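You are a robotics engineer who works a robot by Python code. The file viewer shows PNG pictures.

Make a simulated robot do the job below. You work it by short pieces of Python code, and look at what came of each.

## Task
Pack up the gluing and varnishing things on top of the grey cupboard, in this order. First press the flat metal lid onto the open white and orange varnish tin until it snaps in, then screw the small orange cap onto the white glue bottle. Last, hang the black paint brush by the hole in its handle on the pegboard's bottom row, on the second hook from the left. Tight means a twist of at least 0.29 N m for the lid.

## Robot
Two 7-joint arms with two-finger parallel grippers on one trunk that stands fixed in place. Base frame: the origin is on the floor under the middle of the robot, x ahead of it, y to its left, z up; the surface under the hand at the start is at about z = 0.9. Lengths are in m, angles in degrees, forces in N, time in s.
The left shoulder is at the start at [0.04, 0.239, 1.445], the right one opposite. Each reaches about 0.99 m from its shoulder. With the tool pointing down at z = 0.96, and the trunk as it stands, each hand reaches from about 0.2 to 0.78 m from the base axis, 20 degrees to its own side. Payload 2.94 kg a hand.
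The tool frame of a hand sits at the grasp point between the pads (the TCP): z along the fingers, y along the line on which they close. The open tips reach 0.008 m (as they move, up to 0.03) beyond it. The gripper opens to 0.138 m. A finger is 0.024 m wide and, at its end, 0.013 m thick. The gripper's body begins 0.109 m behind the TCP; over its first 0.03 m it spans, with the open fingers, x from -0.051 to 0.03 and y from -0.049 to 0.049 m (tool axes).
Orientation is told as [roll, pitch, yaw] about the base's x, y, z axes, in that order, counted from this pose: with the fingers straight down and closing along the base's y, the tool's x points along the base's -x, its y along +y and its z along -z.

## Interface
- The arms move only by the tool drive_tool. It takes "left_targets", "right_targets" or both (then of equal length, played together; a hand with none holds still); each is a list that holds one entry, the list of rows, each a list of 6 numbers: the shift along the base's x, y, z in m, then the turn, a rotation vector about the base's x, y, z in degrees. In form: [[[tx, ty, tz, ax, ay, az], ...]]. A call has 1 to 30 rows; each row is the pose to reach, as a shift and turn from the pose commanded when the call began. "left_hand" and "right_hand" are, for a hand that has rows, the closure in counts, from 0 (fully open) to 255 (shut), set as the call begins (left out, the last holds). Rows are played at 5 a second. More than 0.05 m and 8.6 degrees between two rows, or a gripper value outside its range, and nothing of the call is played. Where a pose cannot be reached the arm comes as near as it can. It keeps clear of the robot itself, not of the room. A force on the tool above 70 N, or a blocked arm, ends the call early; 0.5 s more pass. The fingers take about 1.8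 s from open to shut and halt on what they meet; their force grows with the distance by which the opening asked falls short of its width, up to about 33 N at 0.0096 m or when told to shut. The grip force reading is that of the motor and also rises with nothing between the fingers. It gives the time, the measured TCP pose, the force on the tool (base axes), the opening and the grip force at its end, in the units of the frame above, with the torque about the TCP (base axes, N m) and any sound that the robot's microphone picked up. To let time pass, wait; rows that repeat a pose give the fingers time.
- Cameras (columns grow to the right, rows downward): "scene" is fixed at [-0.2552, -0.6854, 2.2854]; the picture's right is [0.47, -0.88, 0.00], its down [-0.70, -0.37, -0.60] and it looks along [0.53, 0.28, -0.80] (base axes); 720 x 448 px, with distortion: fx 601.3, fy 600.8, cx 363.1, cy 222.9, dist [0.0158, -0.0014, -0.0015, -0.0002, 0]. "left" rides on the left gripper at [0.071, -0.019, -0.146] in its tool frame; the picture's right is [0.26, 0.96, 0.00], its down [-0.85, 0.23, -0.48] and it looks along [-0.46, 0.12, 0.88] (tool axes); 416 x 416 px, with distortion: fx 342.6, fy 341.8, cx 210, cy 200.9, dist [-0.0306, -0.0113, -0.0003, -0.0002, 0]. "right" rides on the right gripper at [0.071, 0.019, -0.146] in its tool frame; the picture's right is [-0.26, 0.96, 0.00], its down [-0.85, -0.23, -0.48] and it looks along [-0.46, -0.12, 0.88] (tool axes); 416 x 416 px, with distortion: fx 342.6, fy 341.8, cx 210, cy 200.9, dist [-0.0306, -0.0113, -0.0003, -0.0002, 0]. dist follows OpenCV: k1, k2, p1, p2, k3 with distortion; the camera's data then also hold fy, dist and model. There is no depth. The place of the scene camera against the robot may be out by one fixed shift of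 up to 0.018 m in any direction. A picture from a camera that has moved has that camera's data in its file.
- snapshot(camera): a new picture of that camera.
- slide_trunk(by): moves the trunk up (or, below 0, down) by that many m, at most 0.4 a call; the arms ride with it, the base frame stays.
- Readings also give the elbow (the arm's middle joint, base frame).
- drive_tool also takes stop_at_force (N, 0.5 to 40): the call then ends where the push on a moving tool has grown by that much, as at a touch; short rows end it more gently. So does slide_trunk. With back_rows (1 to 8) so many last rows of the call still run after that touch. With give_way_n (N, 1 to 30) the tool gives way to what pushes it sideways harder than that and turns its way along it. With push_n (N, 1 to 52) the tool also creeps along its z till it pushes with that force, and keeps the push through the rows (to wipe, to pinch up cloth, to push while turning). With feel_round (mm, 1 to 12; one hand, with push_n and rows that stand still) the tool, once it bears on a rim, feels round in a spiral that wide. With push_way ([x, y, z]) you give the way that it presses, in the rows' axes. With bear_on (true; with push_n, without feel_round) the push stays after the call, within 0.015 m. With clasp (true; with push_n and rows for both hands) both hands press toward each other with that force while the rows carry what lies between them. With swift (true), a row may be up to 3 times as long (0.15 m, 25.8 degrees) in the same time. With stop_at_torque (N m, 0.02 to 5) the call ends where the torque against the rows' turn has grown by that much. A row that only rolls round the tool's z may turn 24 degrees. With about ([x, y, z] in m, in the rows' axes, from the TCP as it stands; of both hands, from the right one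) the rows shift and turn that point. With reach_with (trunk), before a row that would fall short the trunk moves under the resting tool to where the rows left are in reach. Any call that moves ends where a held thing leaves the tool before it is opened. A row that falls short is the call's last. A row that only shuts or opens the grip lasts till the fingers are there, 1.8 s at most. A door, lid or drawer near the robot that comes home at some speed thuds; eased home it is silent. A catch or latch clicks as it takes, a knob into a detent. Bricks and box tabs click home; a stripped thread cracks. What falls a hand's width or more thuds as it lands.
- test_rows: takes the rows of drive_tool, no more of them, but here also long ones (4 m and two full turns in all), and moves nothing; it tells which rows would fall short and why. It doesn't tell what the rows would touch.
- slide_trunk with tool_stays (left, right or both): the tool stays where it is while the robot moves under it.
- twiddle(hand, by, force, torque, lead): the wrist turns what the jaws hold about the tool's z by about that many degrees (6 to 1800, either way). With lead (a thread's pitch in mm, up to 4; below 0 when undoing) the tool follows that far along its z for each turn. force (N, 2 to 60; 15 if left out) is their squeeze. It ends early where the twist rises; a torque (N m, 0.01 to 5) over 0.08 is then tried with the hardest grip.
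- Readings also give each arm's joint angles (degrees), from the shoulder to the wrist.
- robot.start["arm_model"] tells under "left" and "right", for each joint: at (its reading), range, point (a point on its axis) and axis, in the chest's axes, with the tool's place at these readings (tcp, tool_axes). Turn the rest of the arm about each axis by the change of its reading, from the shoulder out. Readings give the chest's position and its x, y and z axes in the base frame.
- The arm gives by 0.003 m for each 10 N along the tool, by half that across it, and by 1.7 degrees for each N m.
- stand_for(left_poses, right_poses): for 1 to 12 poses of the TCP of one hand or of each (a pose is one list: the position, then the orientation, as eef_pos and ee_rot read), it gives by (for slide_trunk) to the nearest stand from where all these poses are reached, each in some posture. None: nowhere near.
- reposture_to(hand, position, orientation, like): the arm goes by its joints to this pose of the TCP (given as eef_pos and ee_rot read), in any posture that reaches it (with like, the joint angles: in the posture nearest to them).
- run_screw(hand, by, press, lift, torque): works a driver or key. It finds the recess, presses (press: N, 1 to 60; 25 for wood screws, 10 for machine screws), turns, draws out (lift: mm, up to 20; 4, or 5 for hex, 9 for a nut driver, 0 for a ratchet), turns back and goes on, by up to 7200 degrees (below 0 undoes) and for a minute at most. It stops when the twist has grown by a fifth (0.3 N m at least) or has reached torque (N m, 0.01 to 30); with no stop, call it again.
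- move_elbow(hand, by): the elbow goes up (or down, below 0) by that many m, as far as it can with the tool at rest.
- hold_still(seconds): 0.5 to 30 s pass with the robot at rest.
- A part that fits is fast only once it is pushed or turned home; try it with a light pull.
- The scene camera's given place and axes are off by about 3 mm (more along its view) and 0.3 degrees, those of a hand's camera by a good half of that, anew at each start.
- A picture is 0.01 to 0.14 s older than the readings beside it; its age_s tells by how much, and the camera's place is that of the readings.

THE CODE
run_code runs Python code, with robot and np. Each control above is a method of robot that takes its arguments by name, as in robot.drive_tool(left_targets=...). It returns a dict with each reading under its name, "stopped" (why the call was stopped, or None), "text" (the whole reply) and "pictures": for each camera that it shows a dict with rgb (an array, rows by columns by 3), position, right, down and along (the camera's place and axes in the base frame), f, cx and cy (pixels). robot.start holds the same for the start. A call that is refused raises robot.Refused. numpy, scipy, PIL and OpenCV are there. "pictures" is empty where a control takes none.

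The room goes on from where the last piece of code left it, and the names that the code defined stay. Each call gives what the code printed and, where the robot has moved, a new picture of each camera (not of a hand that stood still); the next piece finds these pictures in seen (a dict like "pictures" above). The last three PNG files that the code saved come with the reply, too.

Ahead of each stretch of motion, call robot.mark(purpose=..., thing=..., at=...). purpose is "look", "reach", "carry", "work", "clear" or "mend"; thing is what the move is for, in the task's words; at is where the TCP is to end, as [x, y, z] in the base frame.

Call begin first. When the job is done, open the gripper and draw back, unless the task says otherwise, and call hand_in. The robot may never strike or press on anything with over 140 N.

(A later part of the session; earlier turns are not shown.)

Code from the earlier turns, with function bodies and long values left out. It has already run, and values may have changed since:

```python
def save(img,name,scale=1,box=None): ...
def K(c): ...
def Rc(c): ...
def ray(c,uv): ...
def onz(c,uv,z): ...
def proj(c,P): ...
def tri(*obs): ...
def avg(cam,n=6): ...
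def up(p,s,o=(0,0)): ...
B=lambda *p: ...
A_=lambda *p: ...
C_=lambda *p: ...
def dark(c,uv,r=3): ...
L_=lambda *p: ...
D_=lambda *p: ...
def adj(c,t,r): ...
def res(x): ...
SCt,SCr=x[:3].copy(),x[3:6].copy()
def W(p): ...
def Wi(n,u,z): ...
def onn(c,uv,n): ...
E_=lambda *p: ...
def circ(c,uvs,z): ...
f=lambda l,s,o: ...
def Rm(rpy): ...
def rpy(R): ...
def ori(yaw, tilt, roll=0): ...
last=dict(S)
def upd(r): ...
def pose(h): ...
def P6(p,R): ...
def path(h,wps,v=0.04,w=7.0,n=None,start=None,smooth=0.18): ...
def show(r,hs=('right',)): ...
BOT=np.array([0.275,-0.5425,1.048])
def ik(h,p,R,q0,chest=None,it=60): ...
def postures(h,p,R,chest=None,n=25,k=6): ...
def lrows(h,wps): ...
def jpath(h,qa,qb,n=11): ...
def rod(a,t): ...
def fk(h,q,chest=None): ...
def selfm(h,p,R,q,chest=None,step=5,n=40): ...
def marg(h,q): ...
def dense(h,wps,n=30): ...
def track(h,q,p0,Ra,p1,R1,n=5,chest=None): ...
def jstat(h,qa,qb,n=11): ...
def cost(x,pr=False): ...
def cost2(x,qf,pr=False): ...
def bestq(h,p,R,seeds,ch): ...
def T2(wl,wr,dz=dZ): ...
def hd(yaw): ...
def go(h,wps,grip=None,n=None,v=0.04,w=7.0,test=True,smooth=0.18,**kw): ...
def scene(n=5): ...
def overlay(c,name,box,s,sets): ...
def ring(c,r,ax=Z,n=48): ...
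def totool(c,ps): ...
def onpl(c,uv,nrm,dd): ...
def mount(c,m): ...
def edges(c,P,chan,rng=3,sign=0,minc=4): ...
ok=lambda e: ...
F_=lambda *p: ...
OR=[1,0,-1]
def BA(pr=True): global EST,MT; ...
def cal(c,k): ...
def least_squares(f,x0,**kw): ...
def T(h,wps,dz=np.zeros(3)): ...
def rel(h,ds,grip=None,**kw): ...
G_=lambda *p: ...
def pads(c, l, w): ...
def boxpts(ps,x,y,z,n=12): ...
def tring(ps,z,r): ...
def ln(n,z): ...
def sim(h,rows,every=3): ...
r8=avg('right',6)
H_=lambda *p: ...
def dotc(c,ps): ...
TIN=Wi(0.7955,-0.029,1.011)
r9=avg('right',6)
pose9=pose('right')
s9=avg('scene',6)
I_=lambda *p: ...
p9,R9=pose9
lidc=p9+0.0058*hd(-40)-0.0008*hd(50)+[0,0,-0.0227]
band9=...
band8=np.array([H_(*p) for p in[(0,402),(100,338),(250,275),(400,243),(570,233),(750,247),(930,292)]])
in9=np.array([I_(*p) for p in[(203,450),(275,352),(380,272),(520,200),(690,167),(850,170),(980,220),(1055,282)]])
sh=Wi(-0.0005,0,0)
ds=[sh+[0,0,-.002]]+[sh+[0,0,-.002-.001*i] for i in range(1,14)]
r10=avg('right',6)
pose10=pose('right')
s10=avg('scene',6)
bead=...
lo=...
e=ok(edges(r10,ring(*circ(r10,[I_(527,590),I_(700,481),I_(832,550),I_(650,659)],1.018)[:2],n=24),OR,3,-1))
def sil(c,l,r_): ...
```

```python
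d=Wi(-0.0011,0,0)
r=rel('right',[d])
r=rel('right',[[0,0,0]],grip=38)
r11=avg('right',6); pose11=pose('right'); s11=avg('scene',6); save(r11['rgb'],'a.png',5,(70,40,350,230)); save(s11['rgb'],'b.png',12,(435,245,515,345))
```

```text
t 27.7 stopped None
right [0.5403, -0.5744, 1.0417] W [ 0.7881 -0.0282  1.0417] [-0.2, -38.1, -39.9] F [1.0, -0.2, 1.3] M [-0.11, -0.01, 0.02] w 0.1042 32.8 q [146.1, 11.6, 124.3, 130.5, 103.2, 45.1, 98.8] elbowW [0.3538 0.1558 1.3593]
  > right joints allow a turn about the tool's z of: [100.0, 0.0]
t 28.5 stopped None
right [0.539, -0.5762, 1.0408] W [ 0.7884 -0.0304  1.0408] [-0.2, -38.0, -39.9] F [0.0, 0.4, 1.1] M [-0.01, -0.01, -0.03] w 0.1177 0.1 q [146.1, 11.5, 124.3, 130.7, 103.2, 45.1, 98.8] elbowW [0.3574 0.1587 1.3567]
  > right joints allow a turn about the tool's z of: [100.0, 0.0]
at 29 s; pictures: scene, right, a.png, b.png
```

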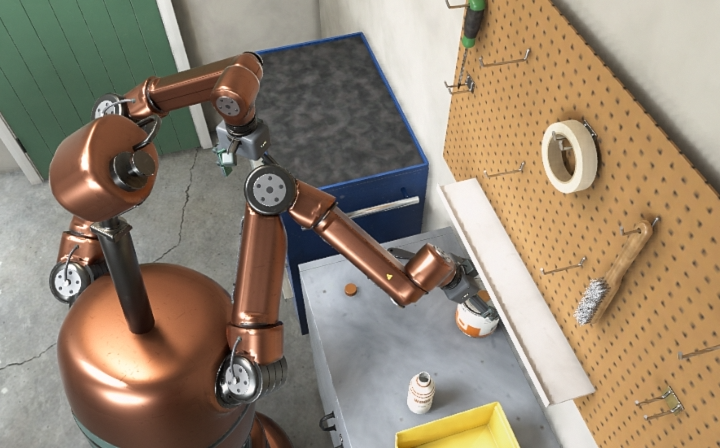

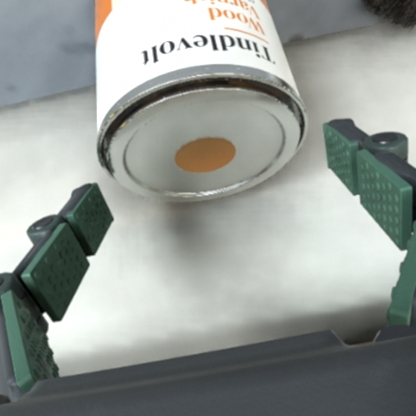

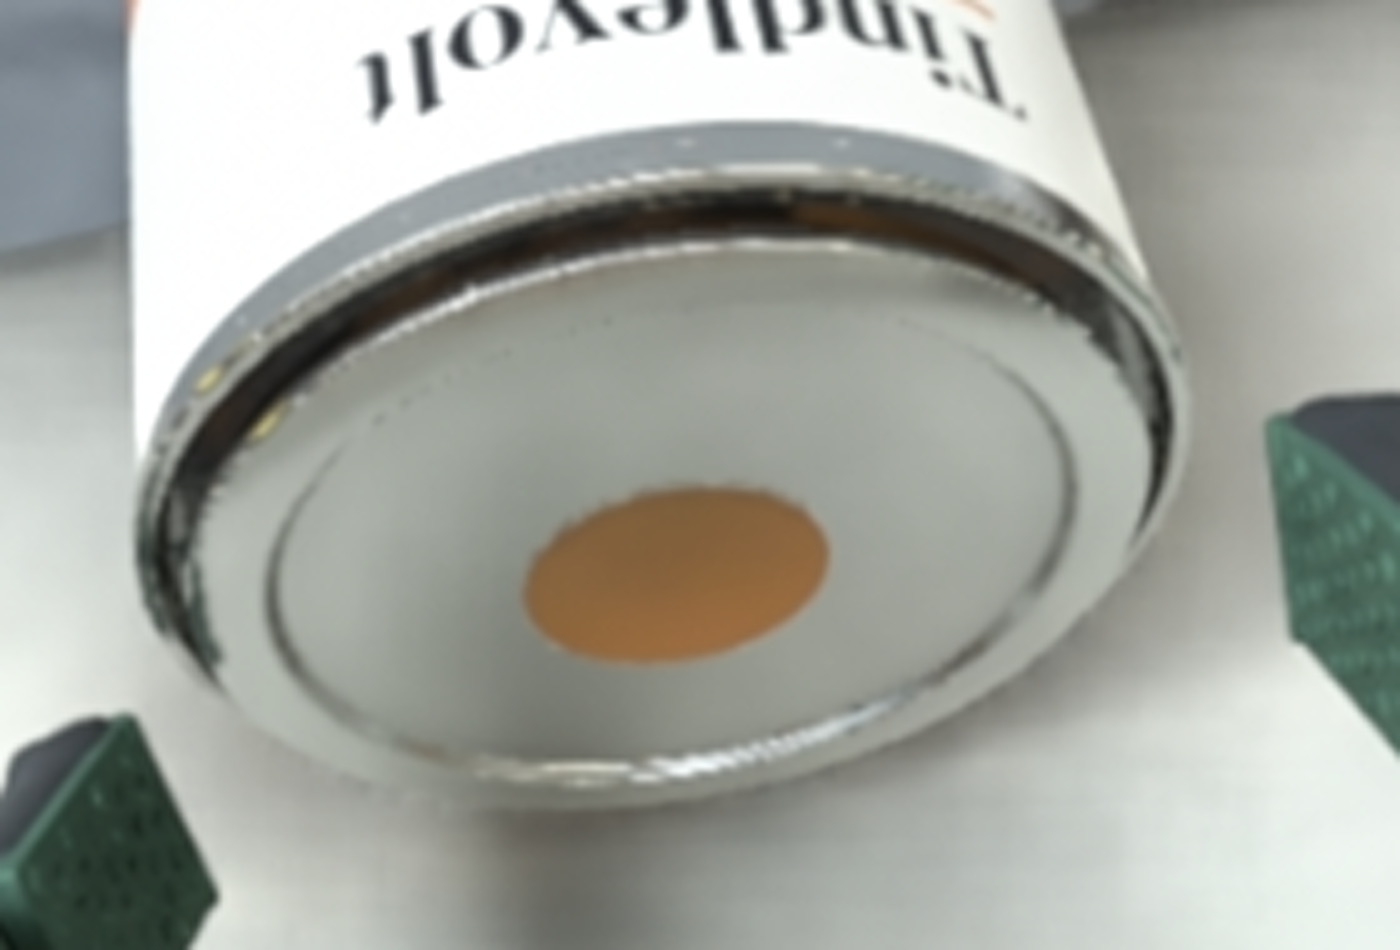

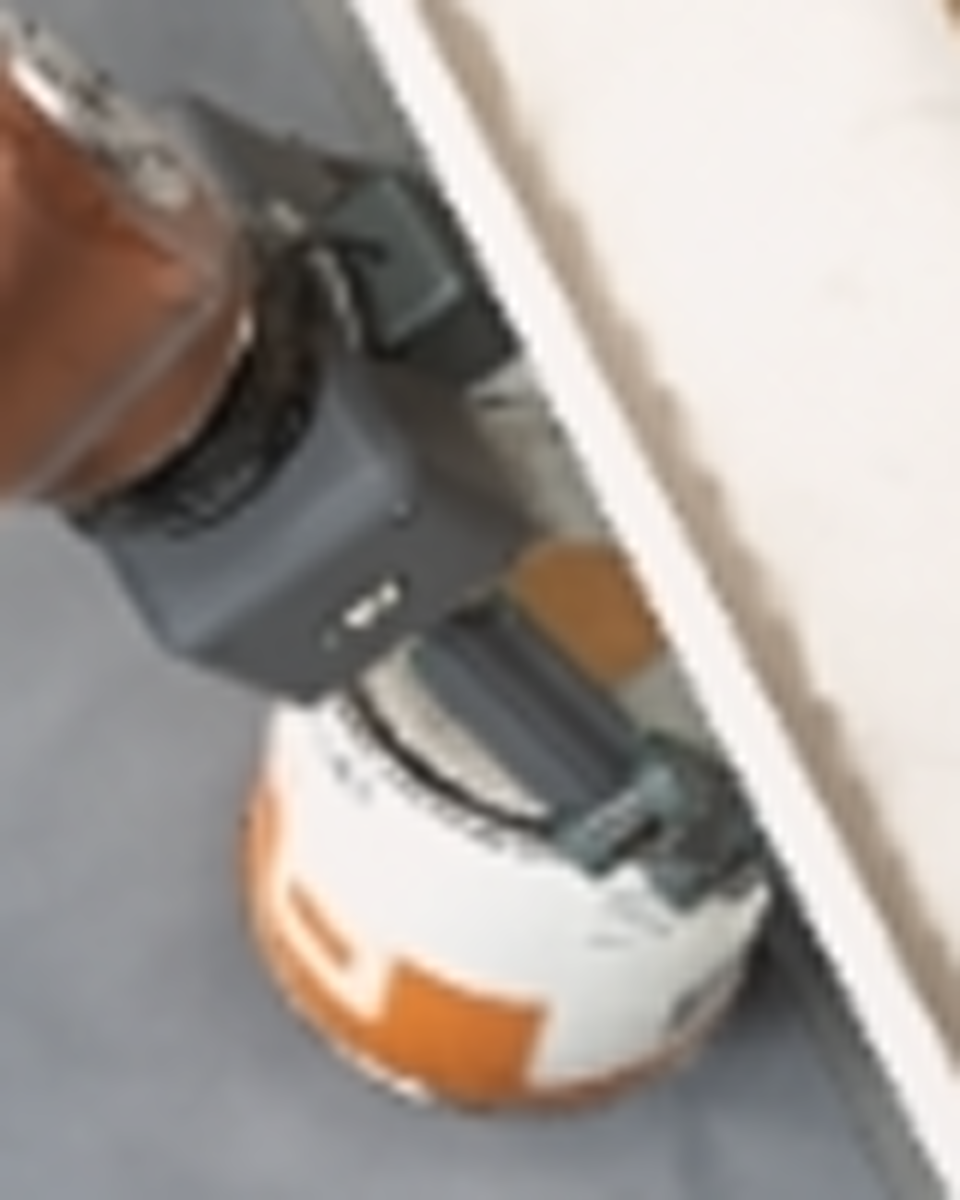

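```python
robot.mark(purpose='work',thing='flat metal lid on the varnish tin',at=[0.537,-0.572,1.047])
RP=ori(-40,42); tp=TIN-0.0112*hd(-40); tp[2]=1.058
r=go('right',[(tp,RP)],n=3)
r=rel('right',[[0,0,0]],grip=255)
r12=avg('right',6); pose12=pose('right'); s12=avg('scene',6); save(r12['rgb'],'a.png',5,(70,20,350,230)); save(s12['rgb'],'b.png',12,(435,245,515,345))
```

```text
t 30.1 stopped None
right [0.536, -0.5735, 1.0589] W [ 0.7844 -0.0306  1.0589] [0.1, -41.7, -40.1] F [-0.4, -0.1, 0.8] M [0.01, -0.02, -0.01] w 0.1177 0.1 q [150.6, 11.7, 126.9, 132.9, 108.2, 40.8, 93.6] elbowW [0.3361 0.1451 1.3764]
  > right joints allow a turn about the tool's z of: [110.0, 0.0]
t 32.2 stopped None
right [0.5361, -0.5735, 1.0588] W [ 0.7845 -0.0306  1.0588] [-0.1, -41.9, -39.9] F [0.8, 0.1, -0.2] M [-0.02, -0.01, -0.03] w 0.0 19.7 q [150.4, 11.4, 126.9, 133.1, 108.8, 40.9, 93.3] elbowW [0.3371 0.1466 1.3775]
  > right joints allow a turn about the tool's z of: [110.0, 0.0]
at 32 s; pictures: scene, right, a.png, b.png
```

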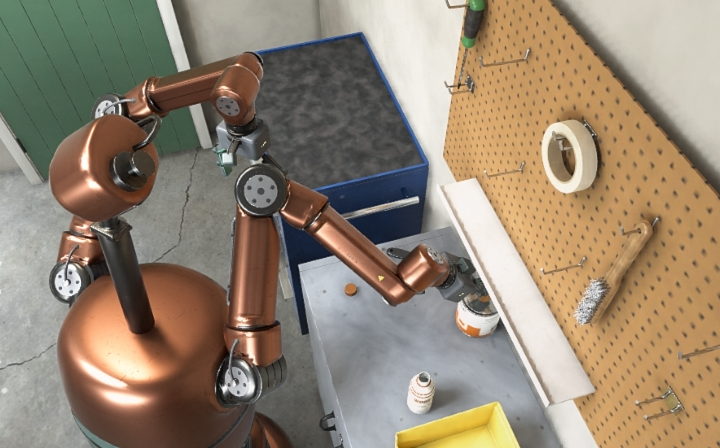

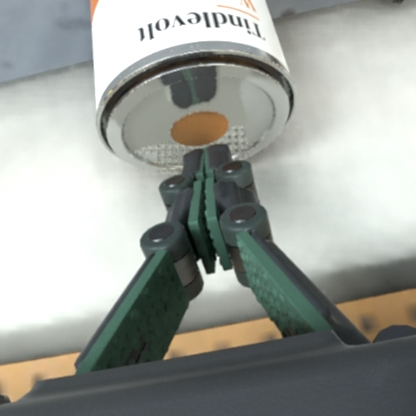

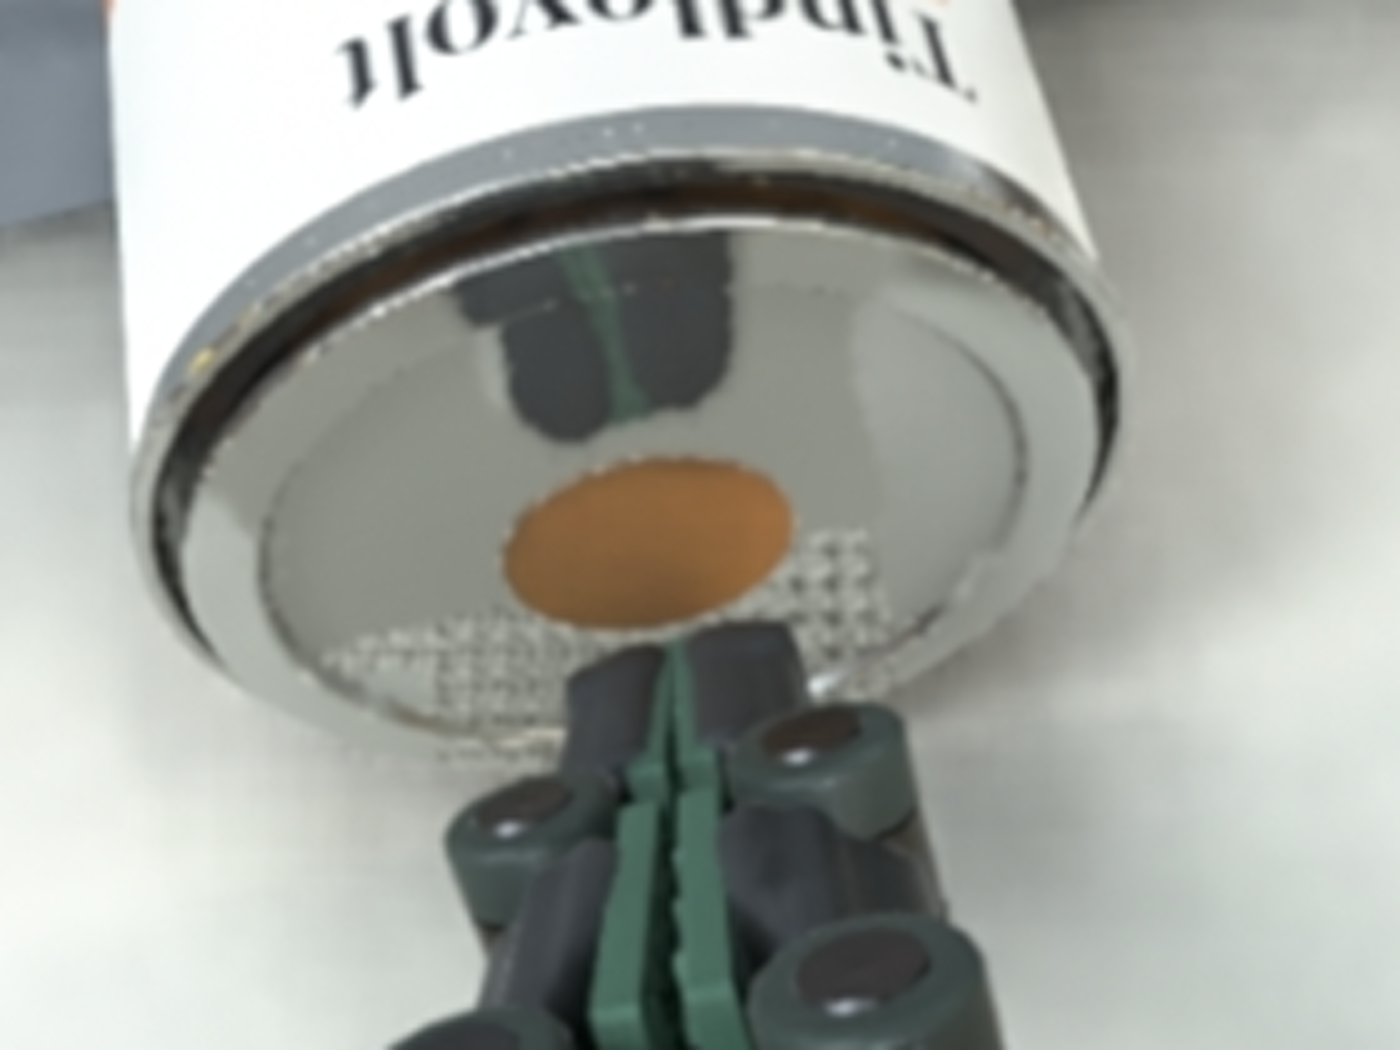

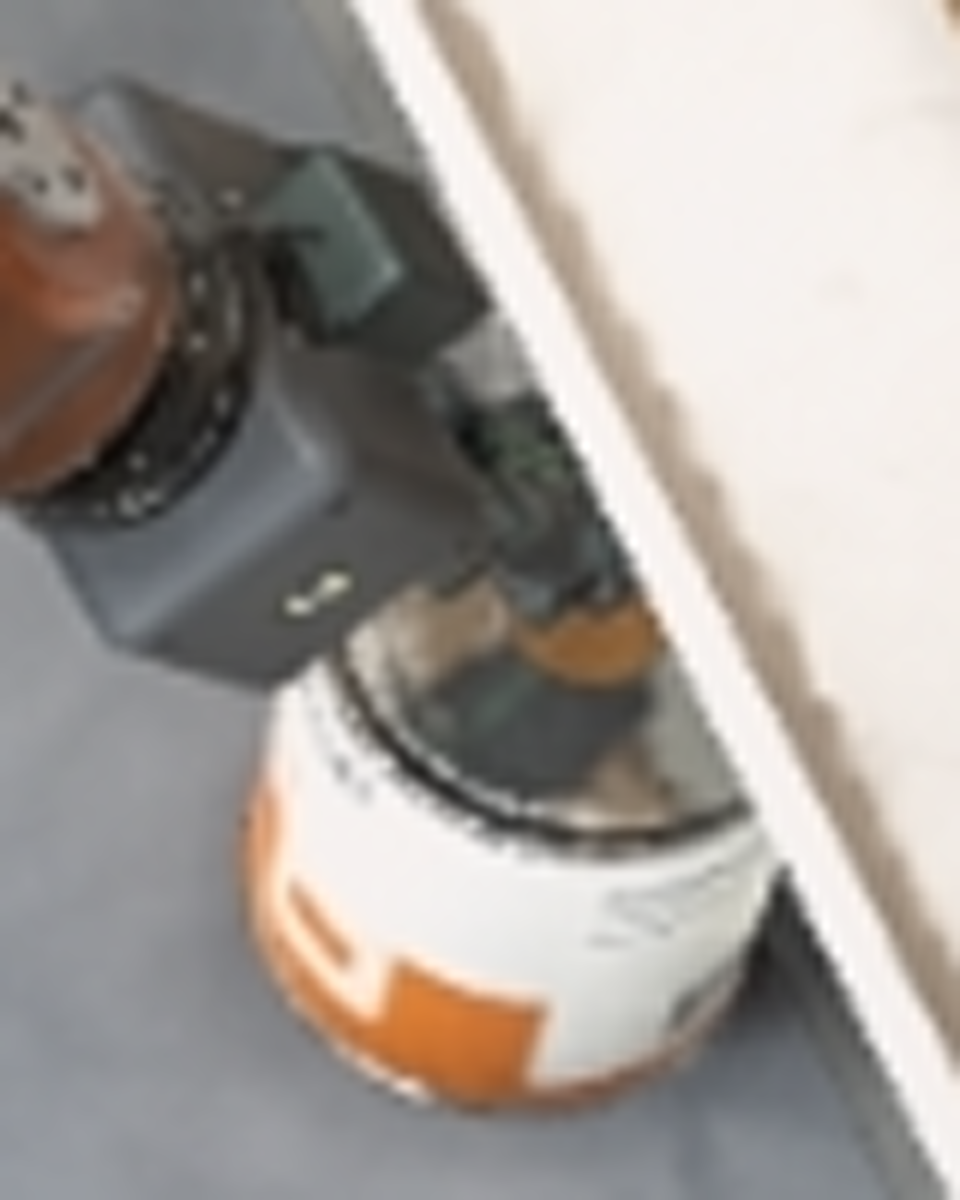

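```python
f_=hd(-40)
ds=[f_*0.0015+[0,0,-.004],f_*0.0025+[0,0,-.008]]+[f_*(0.0025+0.0002*i)+[0,0,-.008-.001*i] for i in range(1,16)]
r=rel('right',ds,stop_at_force=25)
r13=avg('right',4); pose13=pose('right'); save(r13['rgb'],'a.png',5,(70,20,350,230))
```

```text
t 35.9 stopped None
right [0.5396, -0.5751, 1.0471] W [ 0.7881 -0.0292  1.0471] [0.3, -42.8, -40.2] F [-2.2, 1.1, 18.0] M [-0.07, -0.09, 0.01] w 0.0 27.1 q [147.7, 11.4, 128.0, 133.2, 114.1, 42.1, 90.4] elbowW [0.3472 0.1574 1.3651]
  > right joints allow a turn about the tool's z of: [110.0, 0.0]
at 36 s; pictures: scene, right, a.png
```

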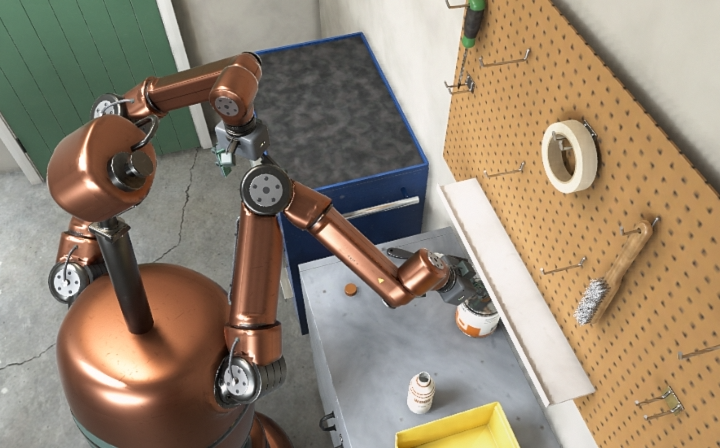

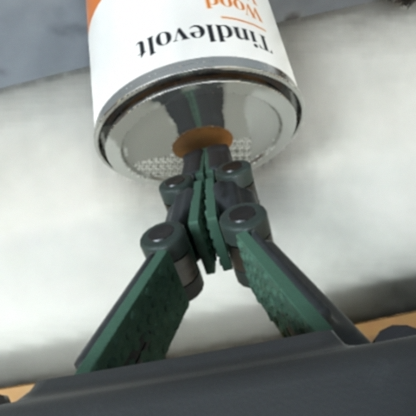

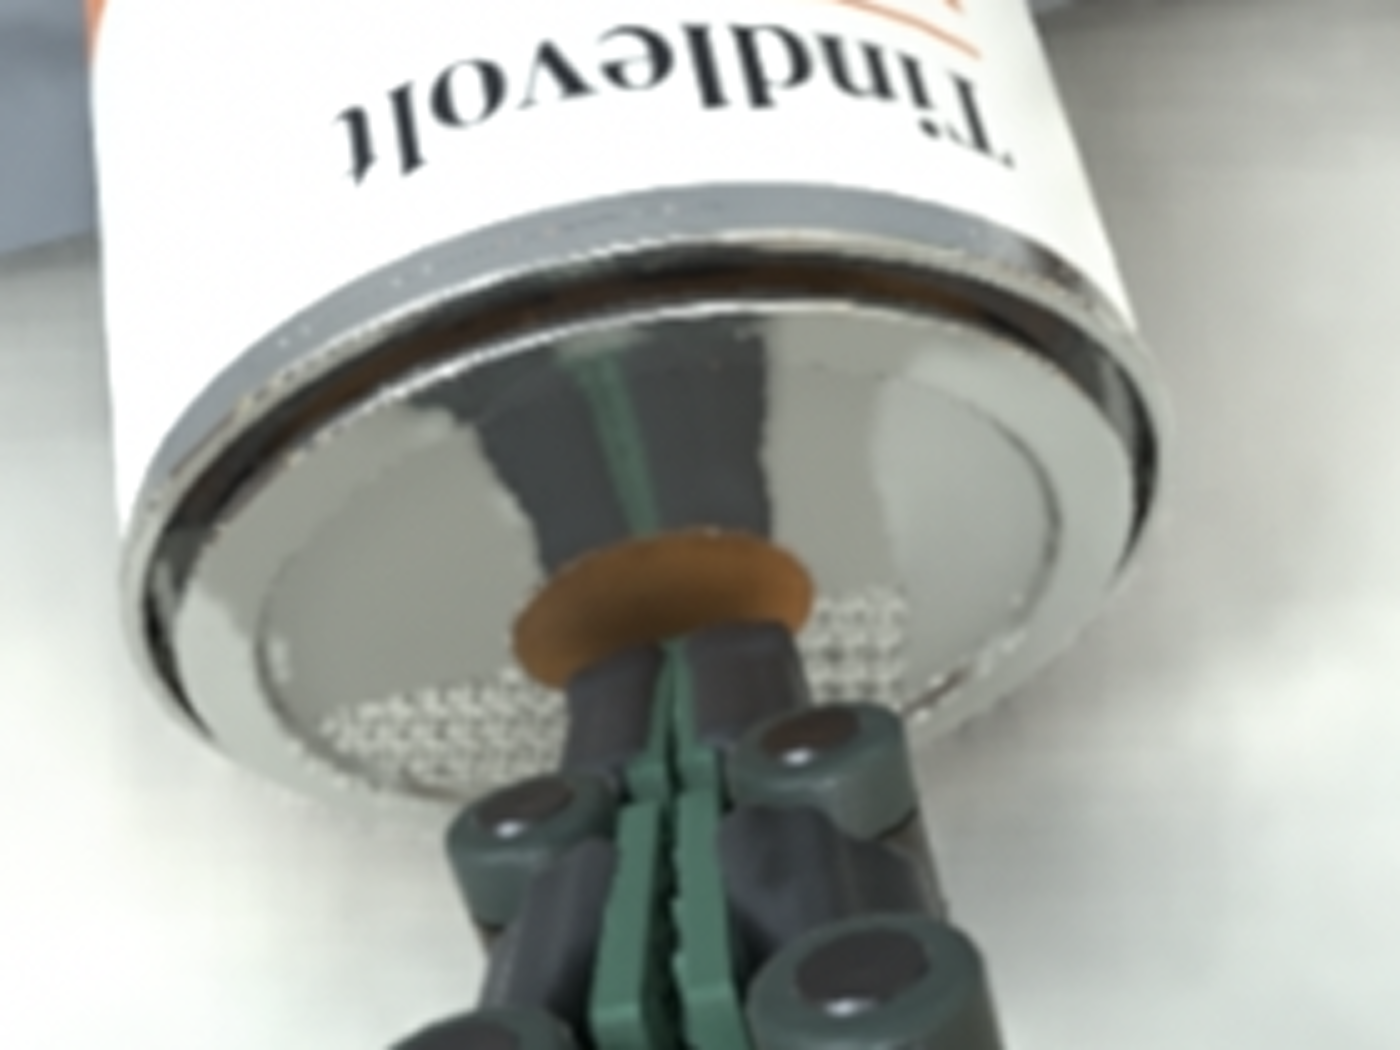

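```python
r=rel('right',[[0,0,0]]*8,push_n=45,push_way=[0,0,-1])
r14=avg('right',4); pose14=pose('right'); save(r14['rgb'],'a.png',5,(70,20,350,230))
```

```text
t 37.8 stopped None
right [0.5381, -0.5737, 1.0471] W [ 0.786  -0.0293  1.0471] [0.2, -44.1, -40.4] F [-5.3, 1.9, 44.3] M [-0.23, -0.21, 0.02] w 0.0 26.8 q [147.6, 11.2, 129.0, 133.8, 117.5, 41.8, 88.1] elbowW [0.3494 0.1579 1.3666]
  > right joints allow a turn about the tool's z of: [110.0, 0.0]
  > heard: snap
at 38 s; pictures: scene, a.png
```

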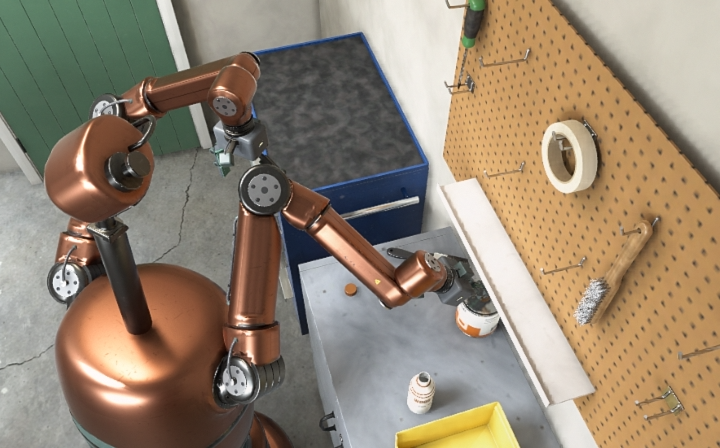

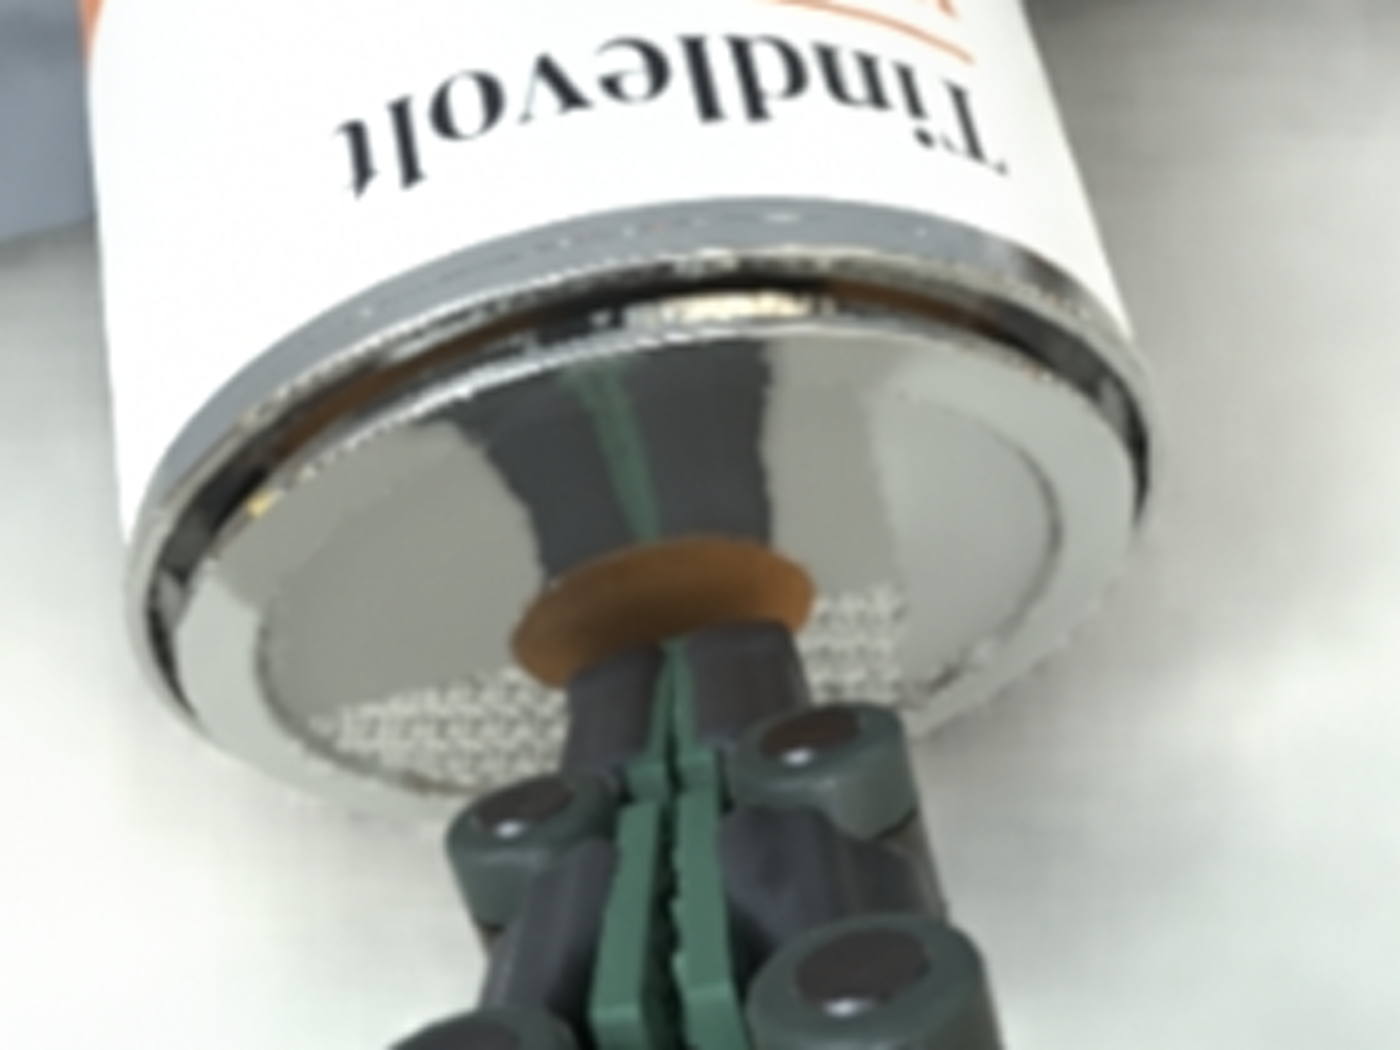

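```python
r=rel('right',[[0,0,.005],[0,0,.010],[0,0,.014]])
```

```text
t 38.8 stopped None
right [0.5386, -0.5741, 1.0476] W [ 0.7867 -0.0292  1.0476] [0.2, -42.7, -40.2] F [-4.8, 3.2, 19.8] M [-0.01, -0.01, -0.02] w 0.0 26.5 q [147.9, 11.3, 127.8, 133.3, 113.4, 42.2, 90.9] elbowW [0.3477 0.1552 1.3663]
  > right joints allow a turn about the tool's z of: [110.0, 0.0]
at 39 s; pictures: scene
```

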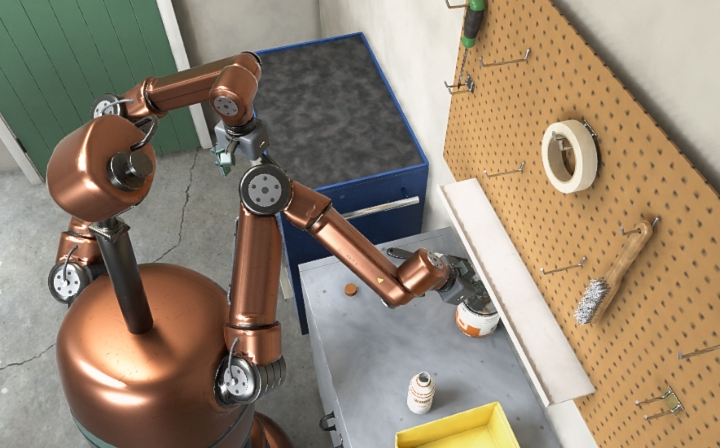

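```python
r=rel('right',[-f_*0.001+[0,0,.005],-f_*0.002+[0,0,.011],-f_*0.003+[0,0,.0155]])
r=rel('right',[[0,0,0]],grip=42)
r15=avg('right',4); pose15=pose('right')
r=go('right',[(Wi(0.7867,-0.0293,1.0414),None)],n=3)
r16=avg('right',4); pose16=pose('right'); save(r16['rgb'],'a.png',5,(70,40,350,230))
```

```text
t 40.2 stopped None
right [0.5383, -0.5747, 1.0527] W [ 0.7869 -0.0299  1.0527] [0.2, -41.9, -40.2] F [-0.6, 0.3, 0.1] M [0.01, -0.01, 0.01] w 0.0 19.6 q [150.2, 12.3, 127.9, 132.9, 110.3, 40.4, 92.0] elbowW [0.3422 0.1462 1.3759]
  > right joints allow a turn about the tool's z of: [110.0, 0.0]
t 42.2 stopped None
right [0.5384, -0.5751, 1.0527] W [ 0.7872 -0.0301  1.0527] [0.2, -41.9, -40.2] F [0.5, 0.1, 0.8] M [-0.01, -0.01, -0.04] w 0.115 0.1 q [150.1, 12.3, 127.8, 132.8, 110.2, 40.5, 92.1] elbowW [0.3422 0.1462 1.3759]
  > right joints allow a turn about the tool's z of: [110.0, 0.0]
t 43.2 stopped None
right [0.5378, -0.5733, 1.0415] W [ 0.7855 -0.0292  1.0415] [0.1, -42.0, -40.1] F [0.2, 0.4, 0.3] M [0.01, -0.03, -0.02] w 0.115 0.0 q [147.5, 11.0, 127.7, 133.5, 112.9, 42.6, 91.4] elbowW [0.3491 0.1573 1.3609]
  > right joints allow a turn about the tool's z of: [0.0, 0.0]
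at 43 s; pictures: scene, right, a.png
```

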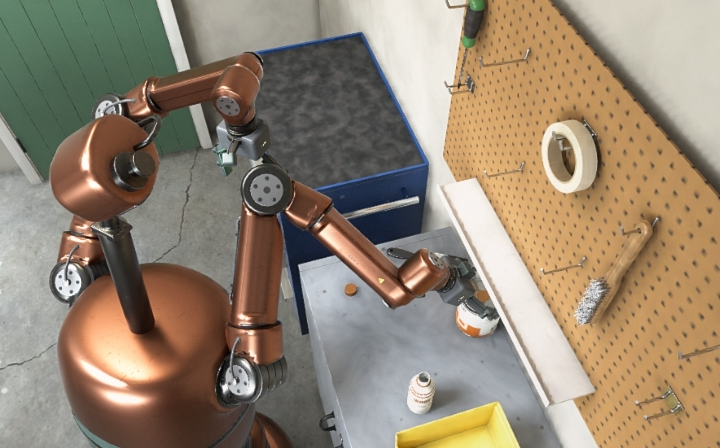

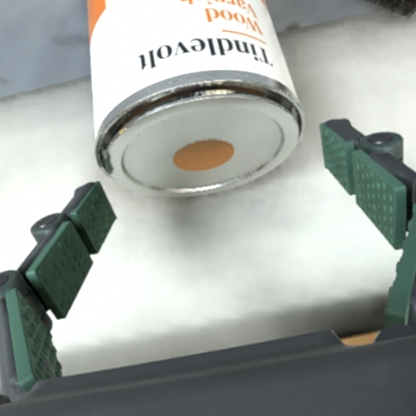

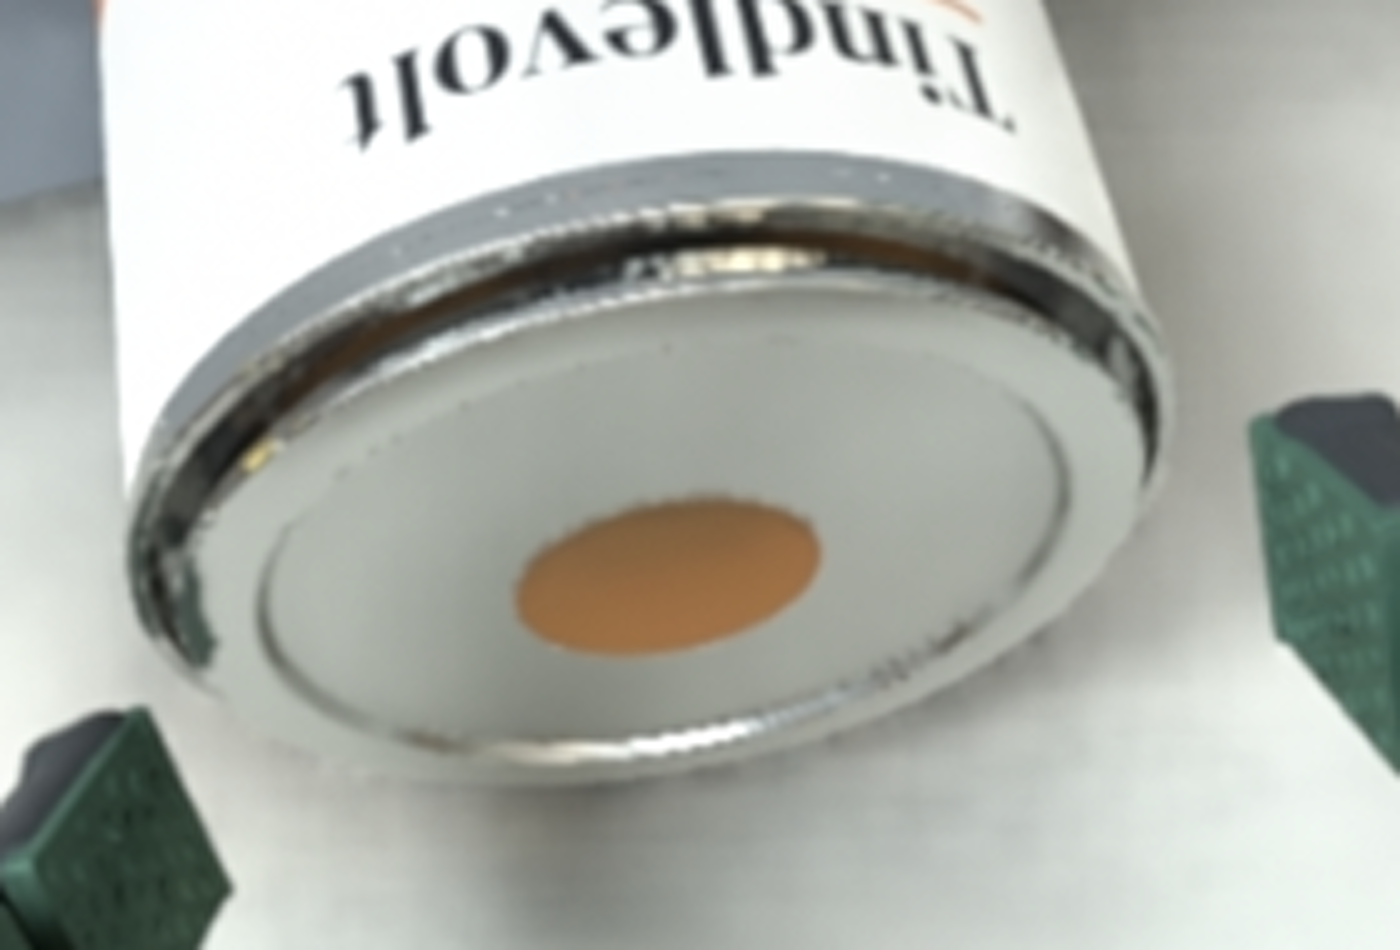

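```python
r=rel('right',[Wi(0,-0.0007,0)]*2,grip=71)
print(last['right_grip_width'])
if last['right_finger_force']>5:
    r=rel('right',[[0,0,.001],[0,0,.002],[0,0,.0027],[0,0,.0027],[0,0,.0027]],stop_at_force=4.5)
r17=avg('right',4); save(r17['rgb'],'a.png',5,(70,40,350,230))
```

```text
t 44.2 stopped None
right [0.5379, -0.5725, 1.0413] W [ 0.785  -0.0286  1.0413] [0.0, -42.0, -40.1] F [-0.7, 0.3, 1.4] M [-0.02, 0.07, -0.02] w 0.1045 10.7 q [147.4, 11.0, 127.6, 133.5, 112.9, 42.7, 91.3] elbowW [0.3478 0.1585 1.3632]
  > right joints allow a turn about the tool's z of: [110.0, 0.0]
0.1045
t 45.8 stopped stopped in row 5 (right hand): the force on the tool changed by as much as was asked; the commanded pose now lies on the row's line, as far along as the tool got
right [0.5382, -0.5728, 1.0414] W [ 0.7855 -0.0286  1.0414] [0.0, -41.7, -40.1] F [-2.2, 0.8, -0.3] M [0.0, 0.11, 0.0] w 0.1045 10.7 q [147.5, 11.1, 127.5, 133.4, 112.5, 42.6, 91.6] elbowW [0.3491 0.1574 1.363 ]
  > right joints allow a turn about the tool's z of: [110.0, 0.0]
  > stopped in row 5 (right hand): the force on the tool changed by as much as was asked; the commanded pose now lies on the row's line, as far along as the tool got
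at 46 s; pictures: scene, right, a.png
```

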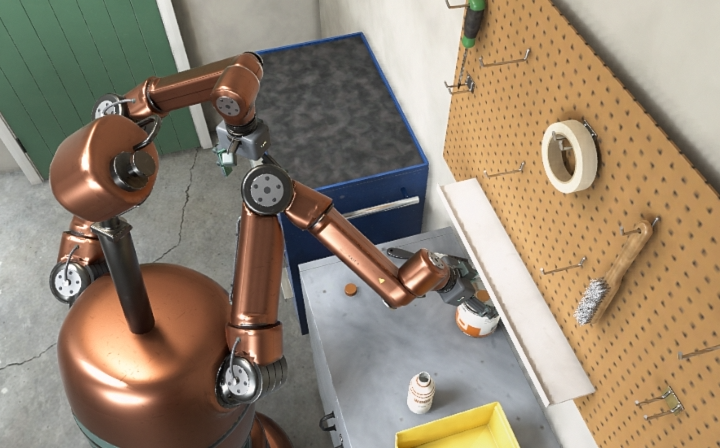

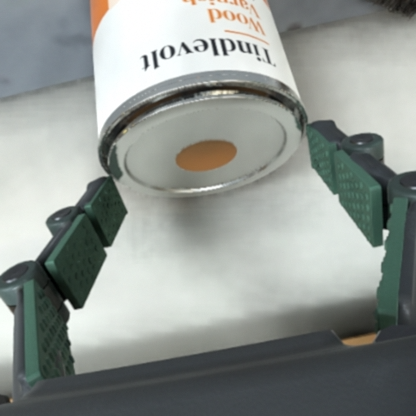

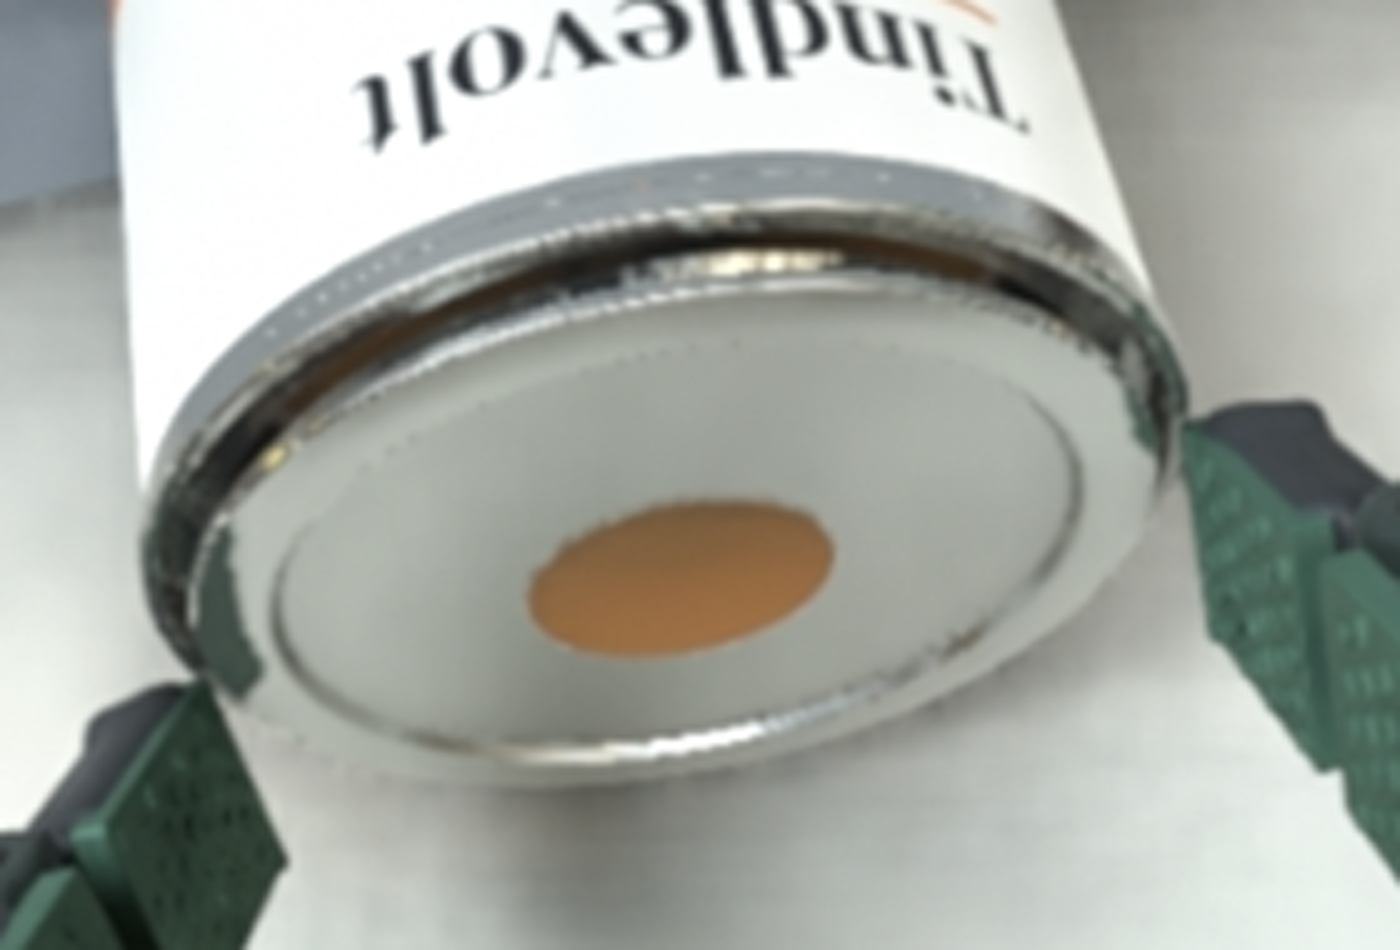

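```python
CAP=np.array([0.4655,-0.2545,0.9])
wps=[(Wi(0.778,-0.029,1.055),ori(-40,41)),(Wi(0.69,-0.01,1.055),ori(-30,18)),(Wi(0.58,0.08,1.02),ori(30,4)),(CAP+[0,0,0.068],ori(90,0))]
rows=path('right',wps,n=22); sim('right',rows,2); print(np.abs(np.diff(np.array(rows),axis=0)).max(0))
T('right',wps+[(CAP+[0,0,.033],ori(90,0)),(CAP+[0,0,.09],ori(100,0)),(Wi(0.57,0.0,1.09),ori(160,0)),(BOT+[0,0,.05],ori(230,0))])
```

```text
1 [153.  12. 125. 133.  97.  42.  99.] tcp [ 0.761 -0.025  1.055] wr [ 0.609 -0.042  1.261] hub [ 0.528 -0.068  1.199] elb [0.33 0.14 1.39] 0.0
3 [157.  12. 121. 130.  69.  51. 113.] tcp [ 0.709 -0.014  1.055] wr [ 0.611 -0.034  1.292] hub [ 0.533 -0.094  1.254] elb [0.31 0.12 1.41] 0.0
5 [159.  12. 121. 129.  60.  56. 109.] tcp [0.673 0.004 1.05 ] wr [ 0.607 -0.021  1.297] hub [ 0.533 -0.091  1.27 ] elb [0.3  0.12 1.41] 0.0
7 [161.  11. 125. 129.  56.  57.  99.] tcp [0.646 0.026 1.041] wr [ 0.598 -0.003  1.292] hub [ 0.53 -0.08  1.27] elb [0.28 0.11 1.42] 0.0
9 [163.  11. 129. 130.  52.  58.  91.] tcp [0.619 0.048 1.033] wr [0.589 0.02  1.286] hub [ 0.529 -0.064  1.27 ] elb [0.27 0.11 1.43] 0.0
11 [165.  10. 133. 129.  47.  59.  83.] tcp [0.593 0.07  1.024] wr [0.58  0.048 1.28 ] hub [ 0.53  -0.043  1.27 ] elb [0.26 0.11 1.43] 0.0
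13 [167.  10. 138. 130.  45.  58.  74.] tcp [0.571 0.089 1.013] wr [0.568 0.073 1.27 ] hub [ 0.526 -0.023  1.263] elb [0.25 0.1  1.43] 0.0
15 [169.  10. 143. 131.  43.  55.  64.] tcp [0.553 0.105 1.   ] wr [0.553 0.094 1.257] hub [ 0.52  -0.006  1.253] elb [0.24 0.1  1.44] 0.0
17 [169.   8. 147. 132.  45.  54.  52.] tcp [0.536 0.122 0.987] wr [0.536 0.115 1.244] hub [0.507 0.014 1.242] elb [0.23 0.11 1.43] 0.0
19 [167.  -1. 147. 134.  53.  59.  34.] tcp [0.519 0.138 0.974] wr [0.519 0.136 1.231] hub [0.485 0.037 1.231] elb [0.2  0.15 1.4 ] 0.0
21 [166.  -5. 147. 135.  56.  61.  26.] tcp [0.51  0.147 0.968] wr [0.51  0.146 1.225] hub [0.475 0.048 1.225] elb [0.19 0.16 1.38] 0.0
[0.0147 0.0225 0.0065 3.9281 5.6309 7.0122]
right hand would fall short: row 7, 8 (row 7: joint 1, 4 at its end (1 is at the shoulder); short by 0.159 m and 257.0 degrees; another posture of the arm reaches the last pose; with reach_with the robot looks for a place from which the rows are in reach)
at 46 s; pictures: scene
```

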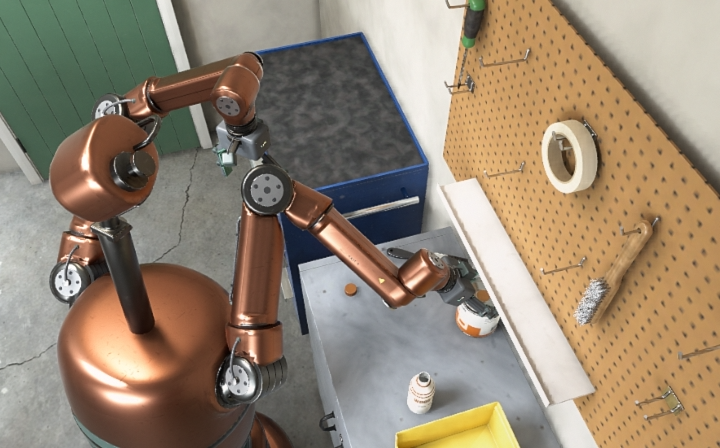

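```python
def unwrap(rows):
    out=[];prev=np.zeros(3)
    for rw in rows:
        v=np.array(rw[3:]); a=np.linalg.norm(v)
        if a>1e-6: v=min([v/a*(a+360*k) for k in(-2,-1,0,1)],key=lambda w:np.linalg.norm(w-prev))
        prev=v; out.append(list(rw[:3])+[float(t) for t in v])
    return out
_path,_lrows=path,lrows
path=lambda *a,**k: unwrap(_path(*a,**k)); lrows=lambda *a,**k: unwrap(_lrows(*a,**k))
robot.mark(purpose='clear',thing='flat metal lid on the varnish tin',at=[float(v) for v in Wi(0.69,-0.01,1.055)])
r=rel('right',[[0,0,0]],grip=30)
r=go('right',wps[:2],n=8,v=0.015,w=4)
robot.mark(purpose='reach',thing='small orange cap',at=[0.4655,-0.2545,0.934])
r=go('right',wps[2:],n=17,grip=150)
r18=avg('right',6); pose18=pose('right'); l18=avg('left',4); s18=avg('scene',6); save(r18['rgb'],'a.png',3)
```

```text
t 46.5 stopped None
right [0.5377, -0.5727, 1.0417] W [ 0.785  -0.0289  1.0417] [0.0, -41.7, -40.1] F [-0.9, -0.6, -0.3] M [0.0, 0.01, 0.02] w 0.1212 0.0 q [147.5, 11.1, 127.5, 133.5, 112.4, 42.7, 91.6] elbowW [0.3468 0.1575 1.3648]
  > right joints allow a turn about the tool's z of: [110.0, 0.0]
t 48.9 stopped None
right [0.4827, -0.4935, 1.0559] W [ 0.6902 -0.0113  1.0559] [-0.3, -18.2, -30.0] F [0.2, 0.3, -0.2] M [0.0, -0.01, 0.01] w 0.1212 0.1 q [157.9, 12.2, 119.5, 128.0, 61.2, 54.9, 116.0] elbowW [0.3074 0.1188 1.4067]
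  > right joints allow a turn about the tool's z of: [0.0, -300.0]
t 52.9 stopped None
right [0.4666, -0.2534, 0.9667] W [0.5099 0.1481 0.9667] [0.4, 0.2, 90.0] F [0.2, -0.4, 0.1] M [0.01, 0.0, 0.03] w 0.0569 0.0 q [158.3, -16.8, 137.4, 135.5, 62.6, 72.8, 19.3] elbowW [0.1654 0.213  1.312 ]
  > right joints allow a turn about the tool's z of: [150.0, -190.0]
at 53 s; pictures: scene, right, a.png
```

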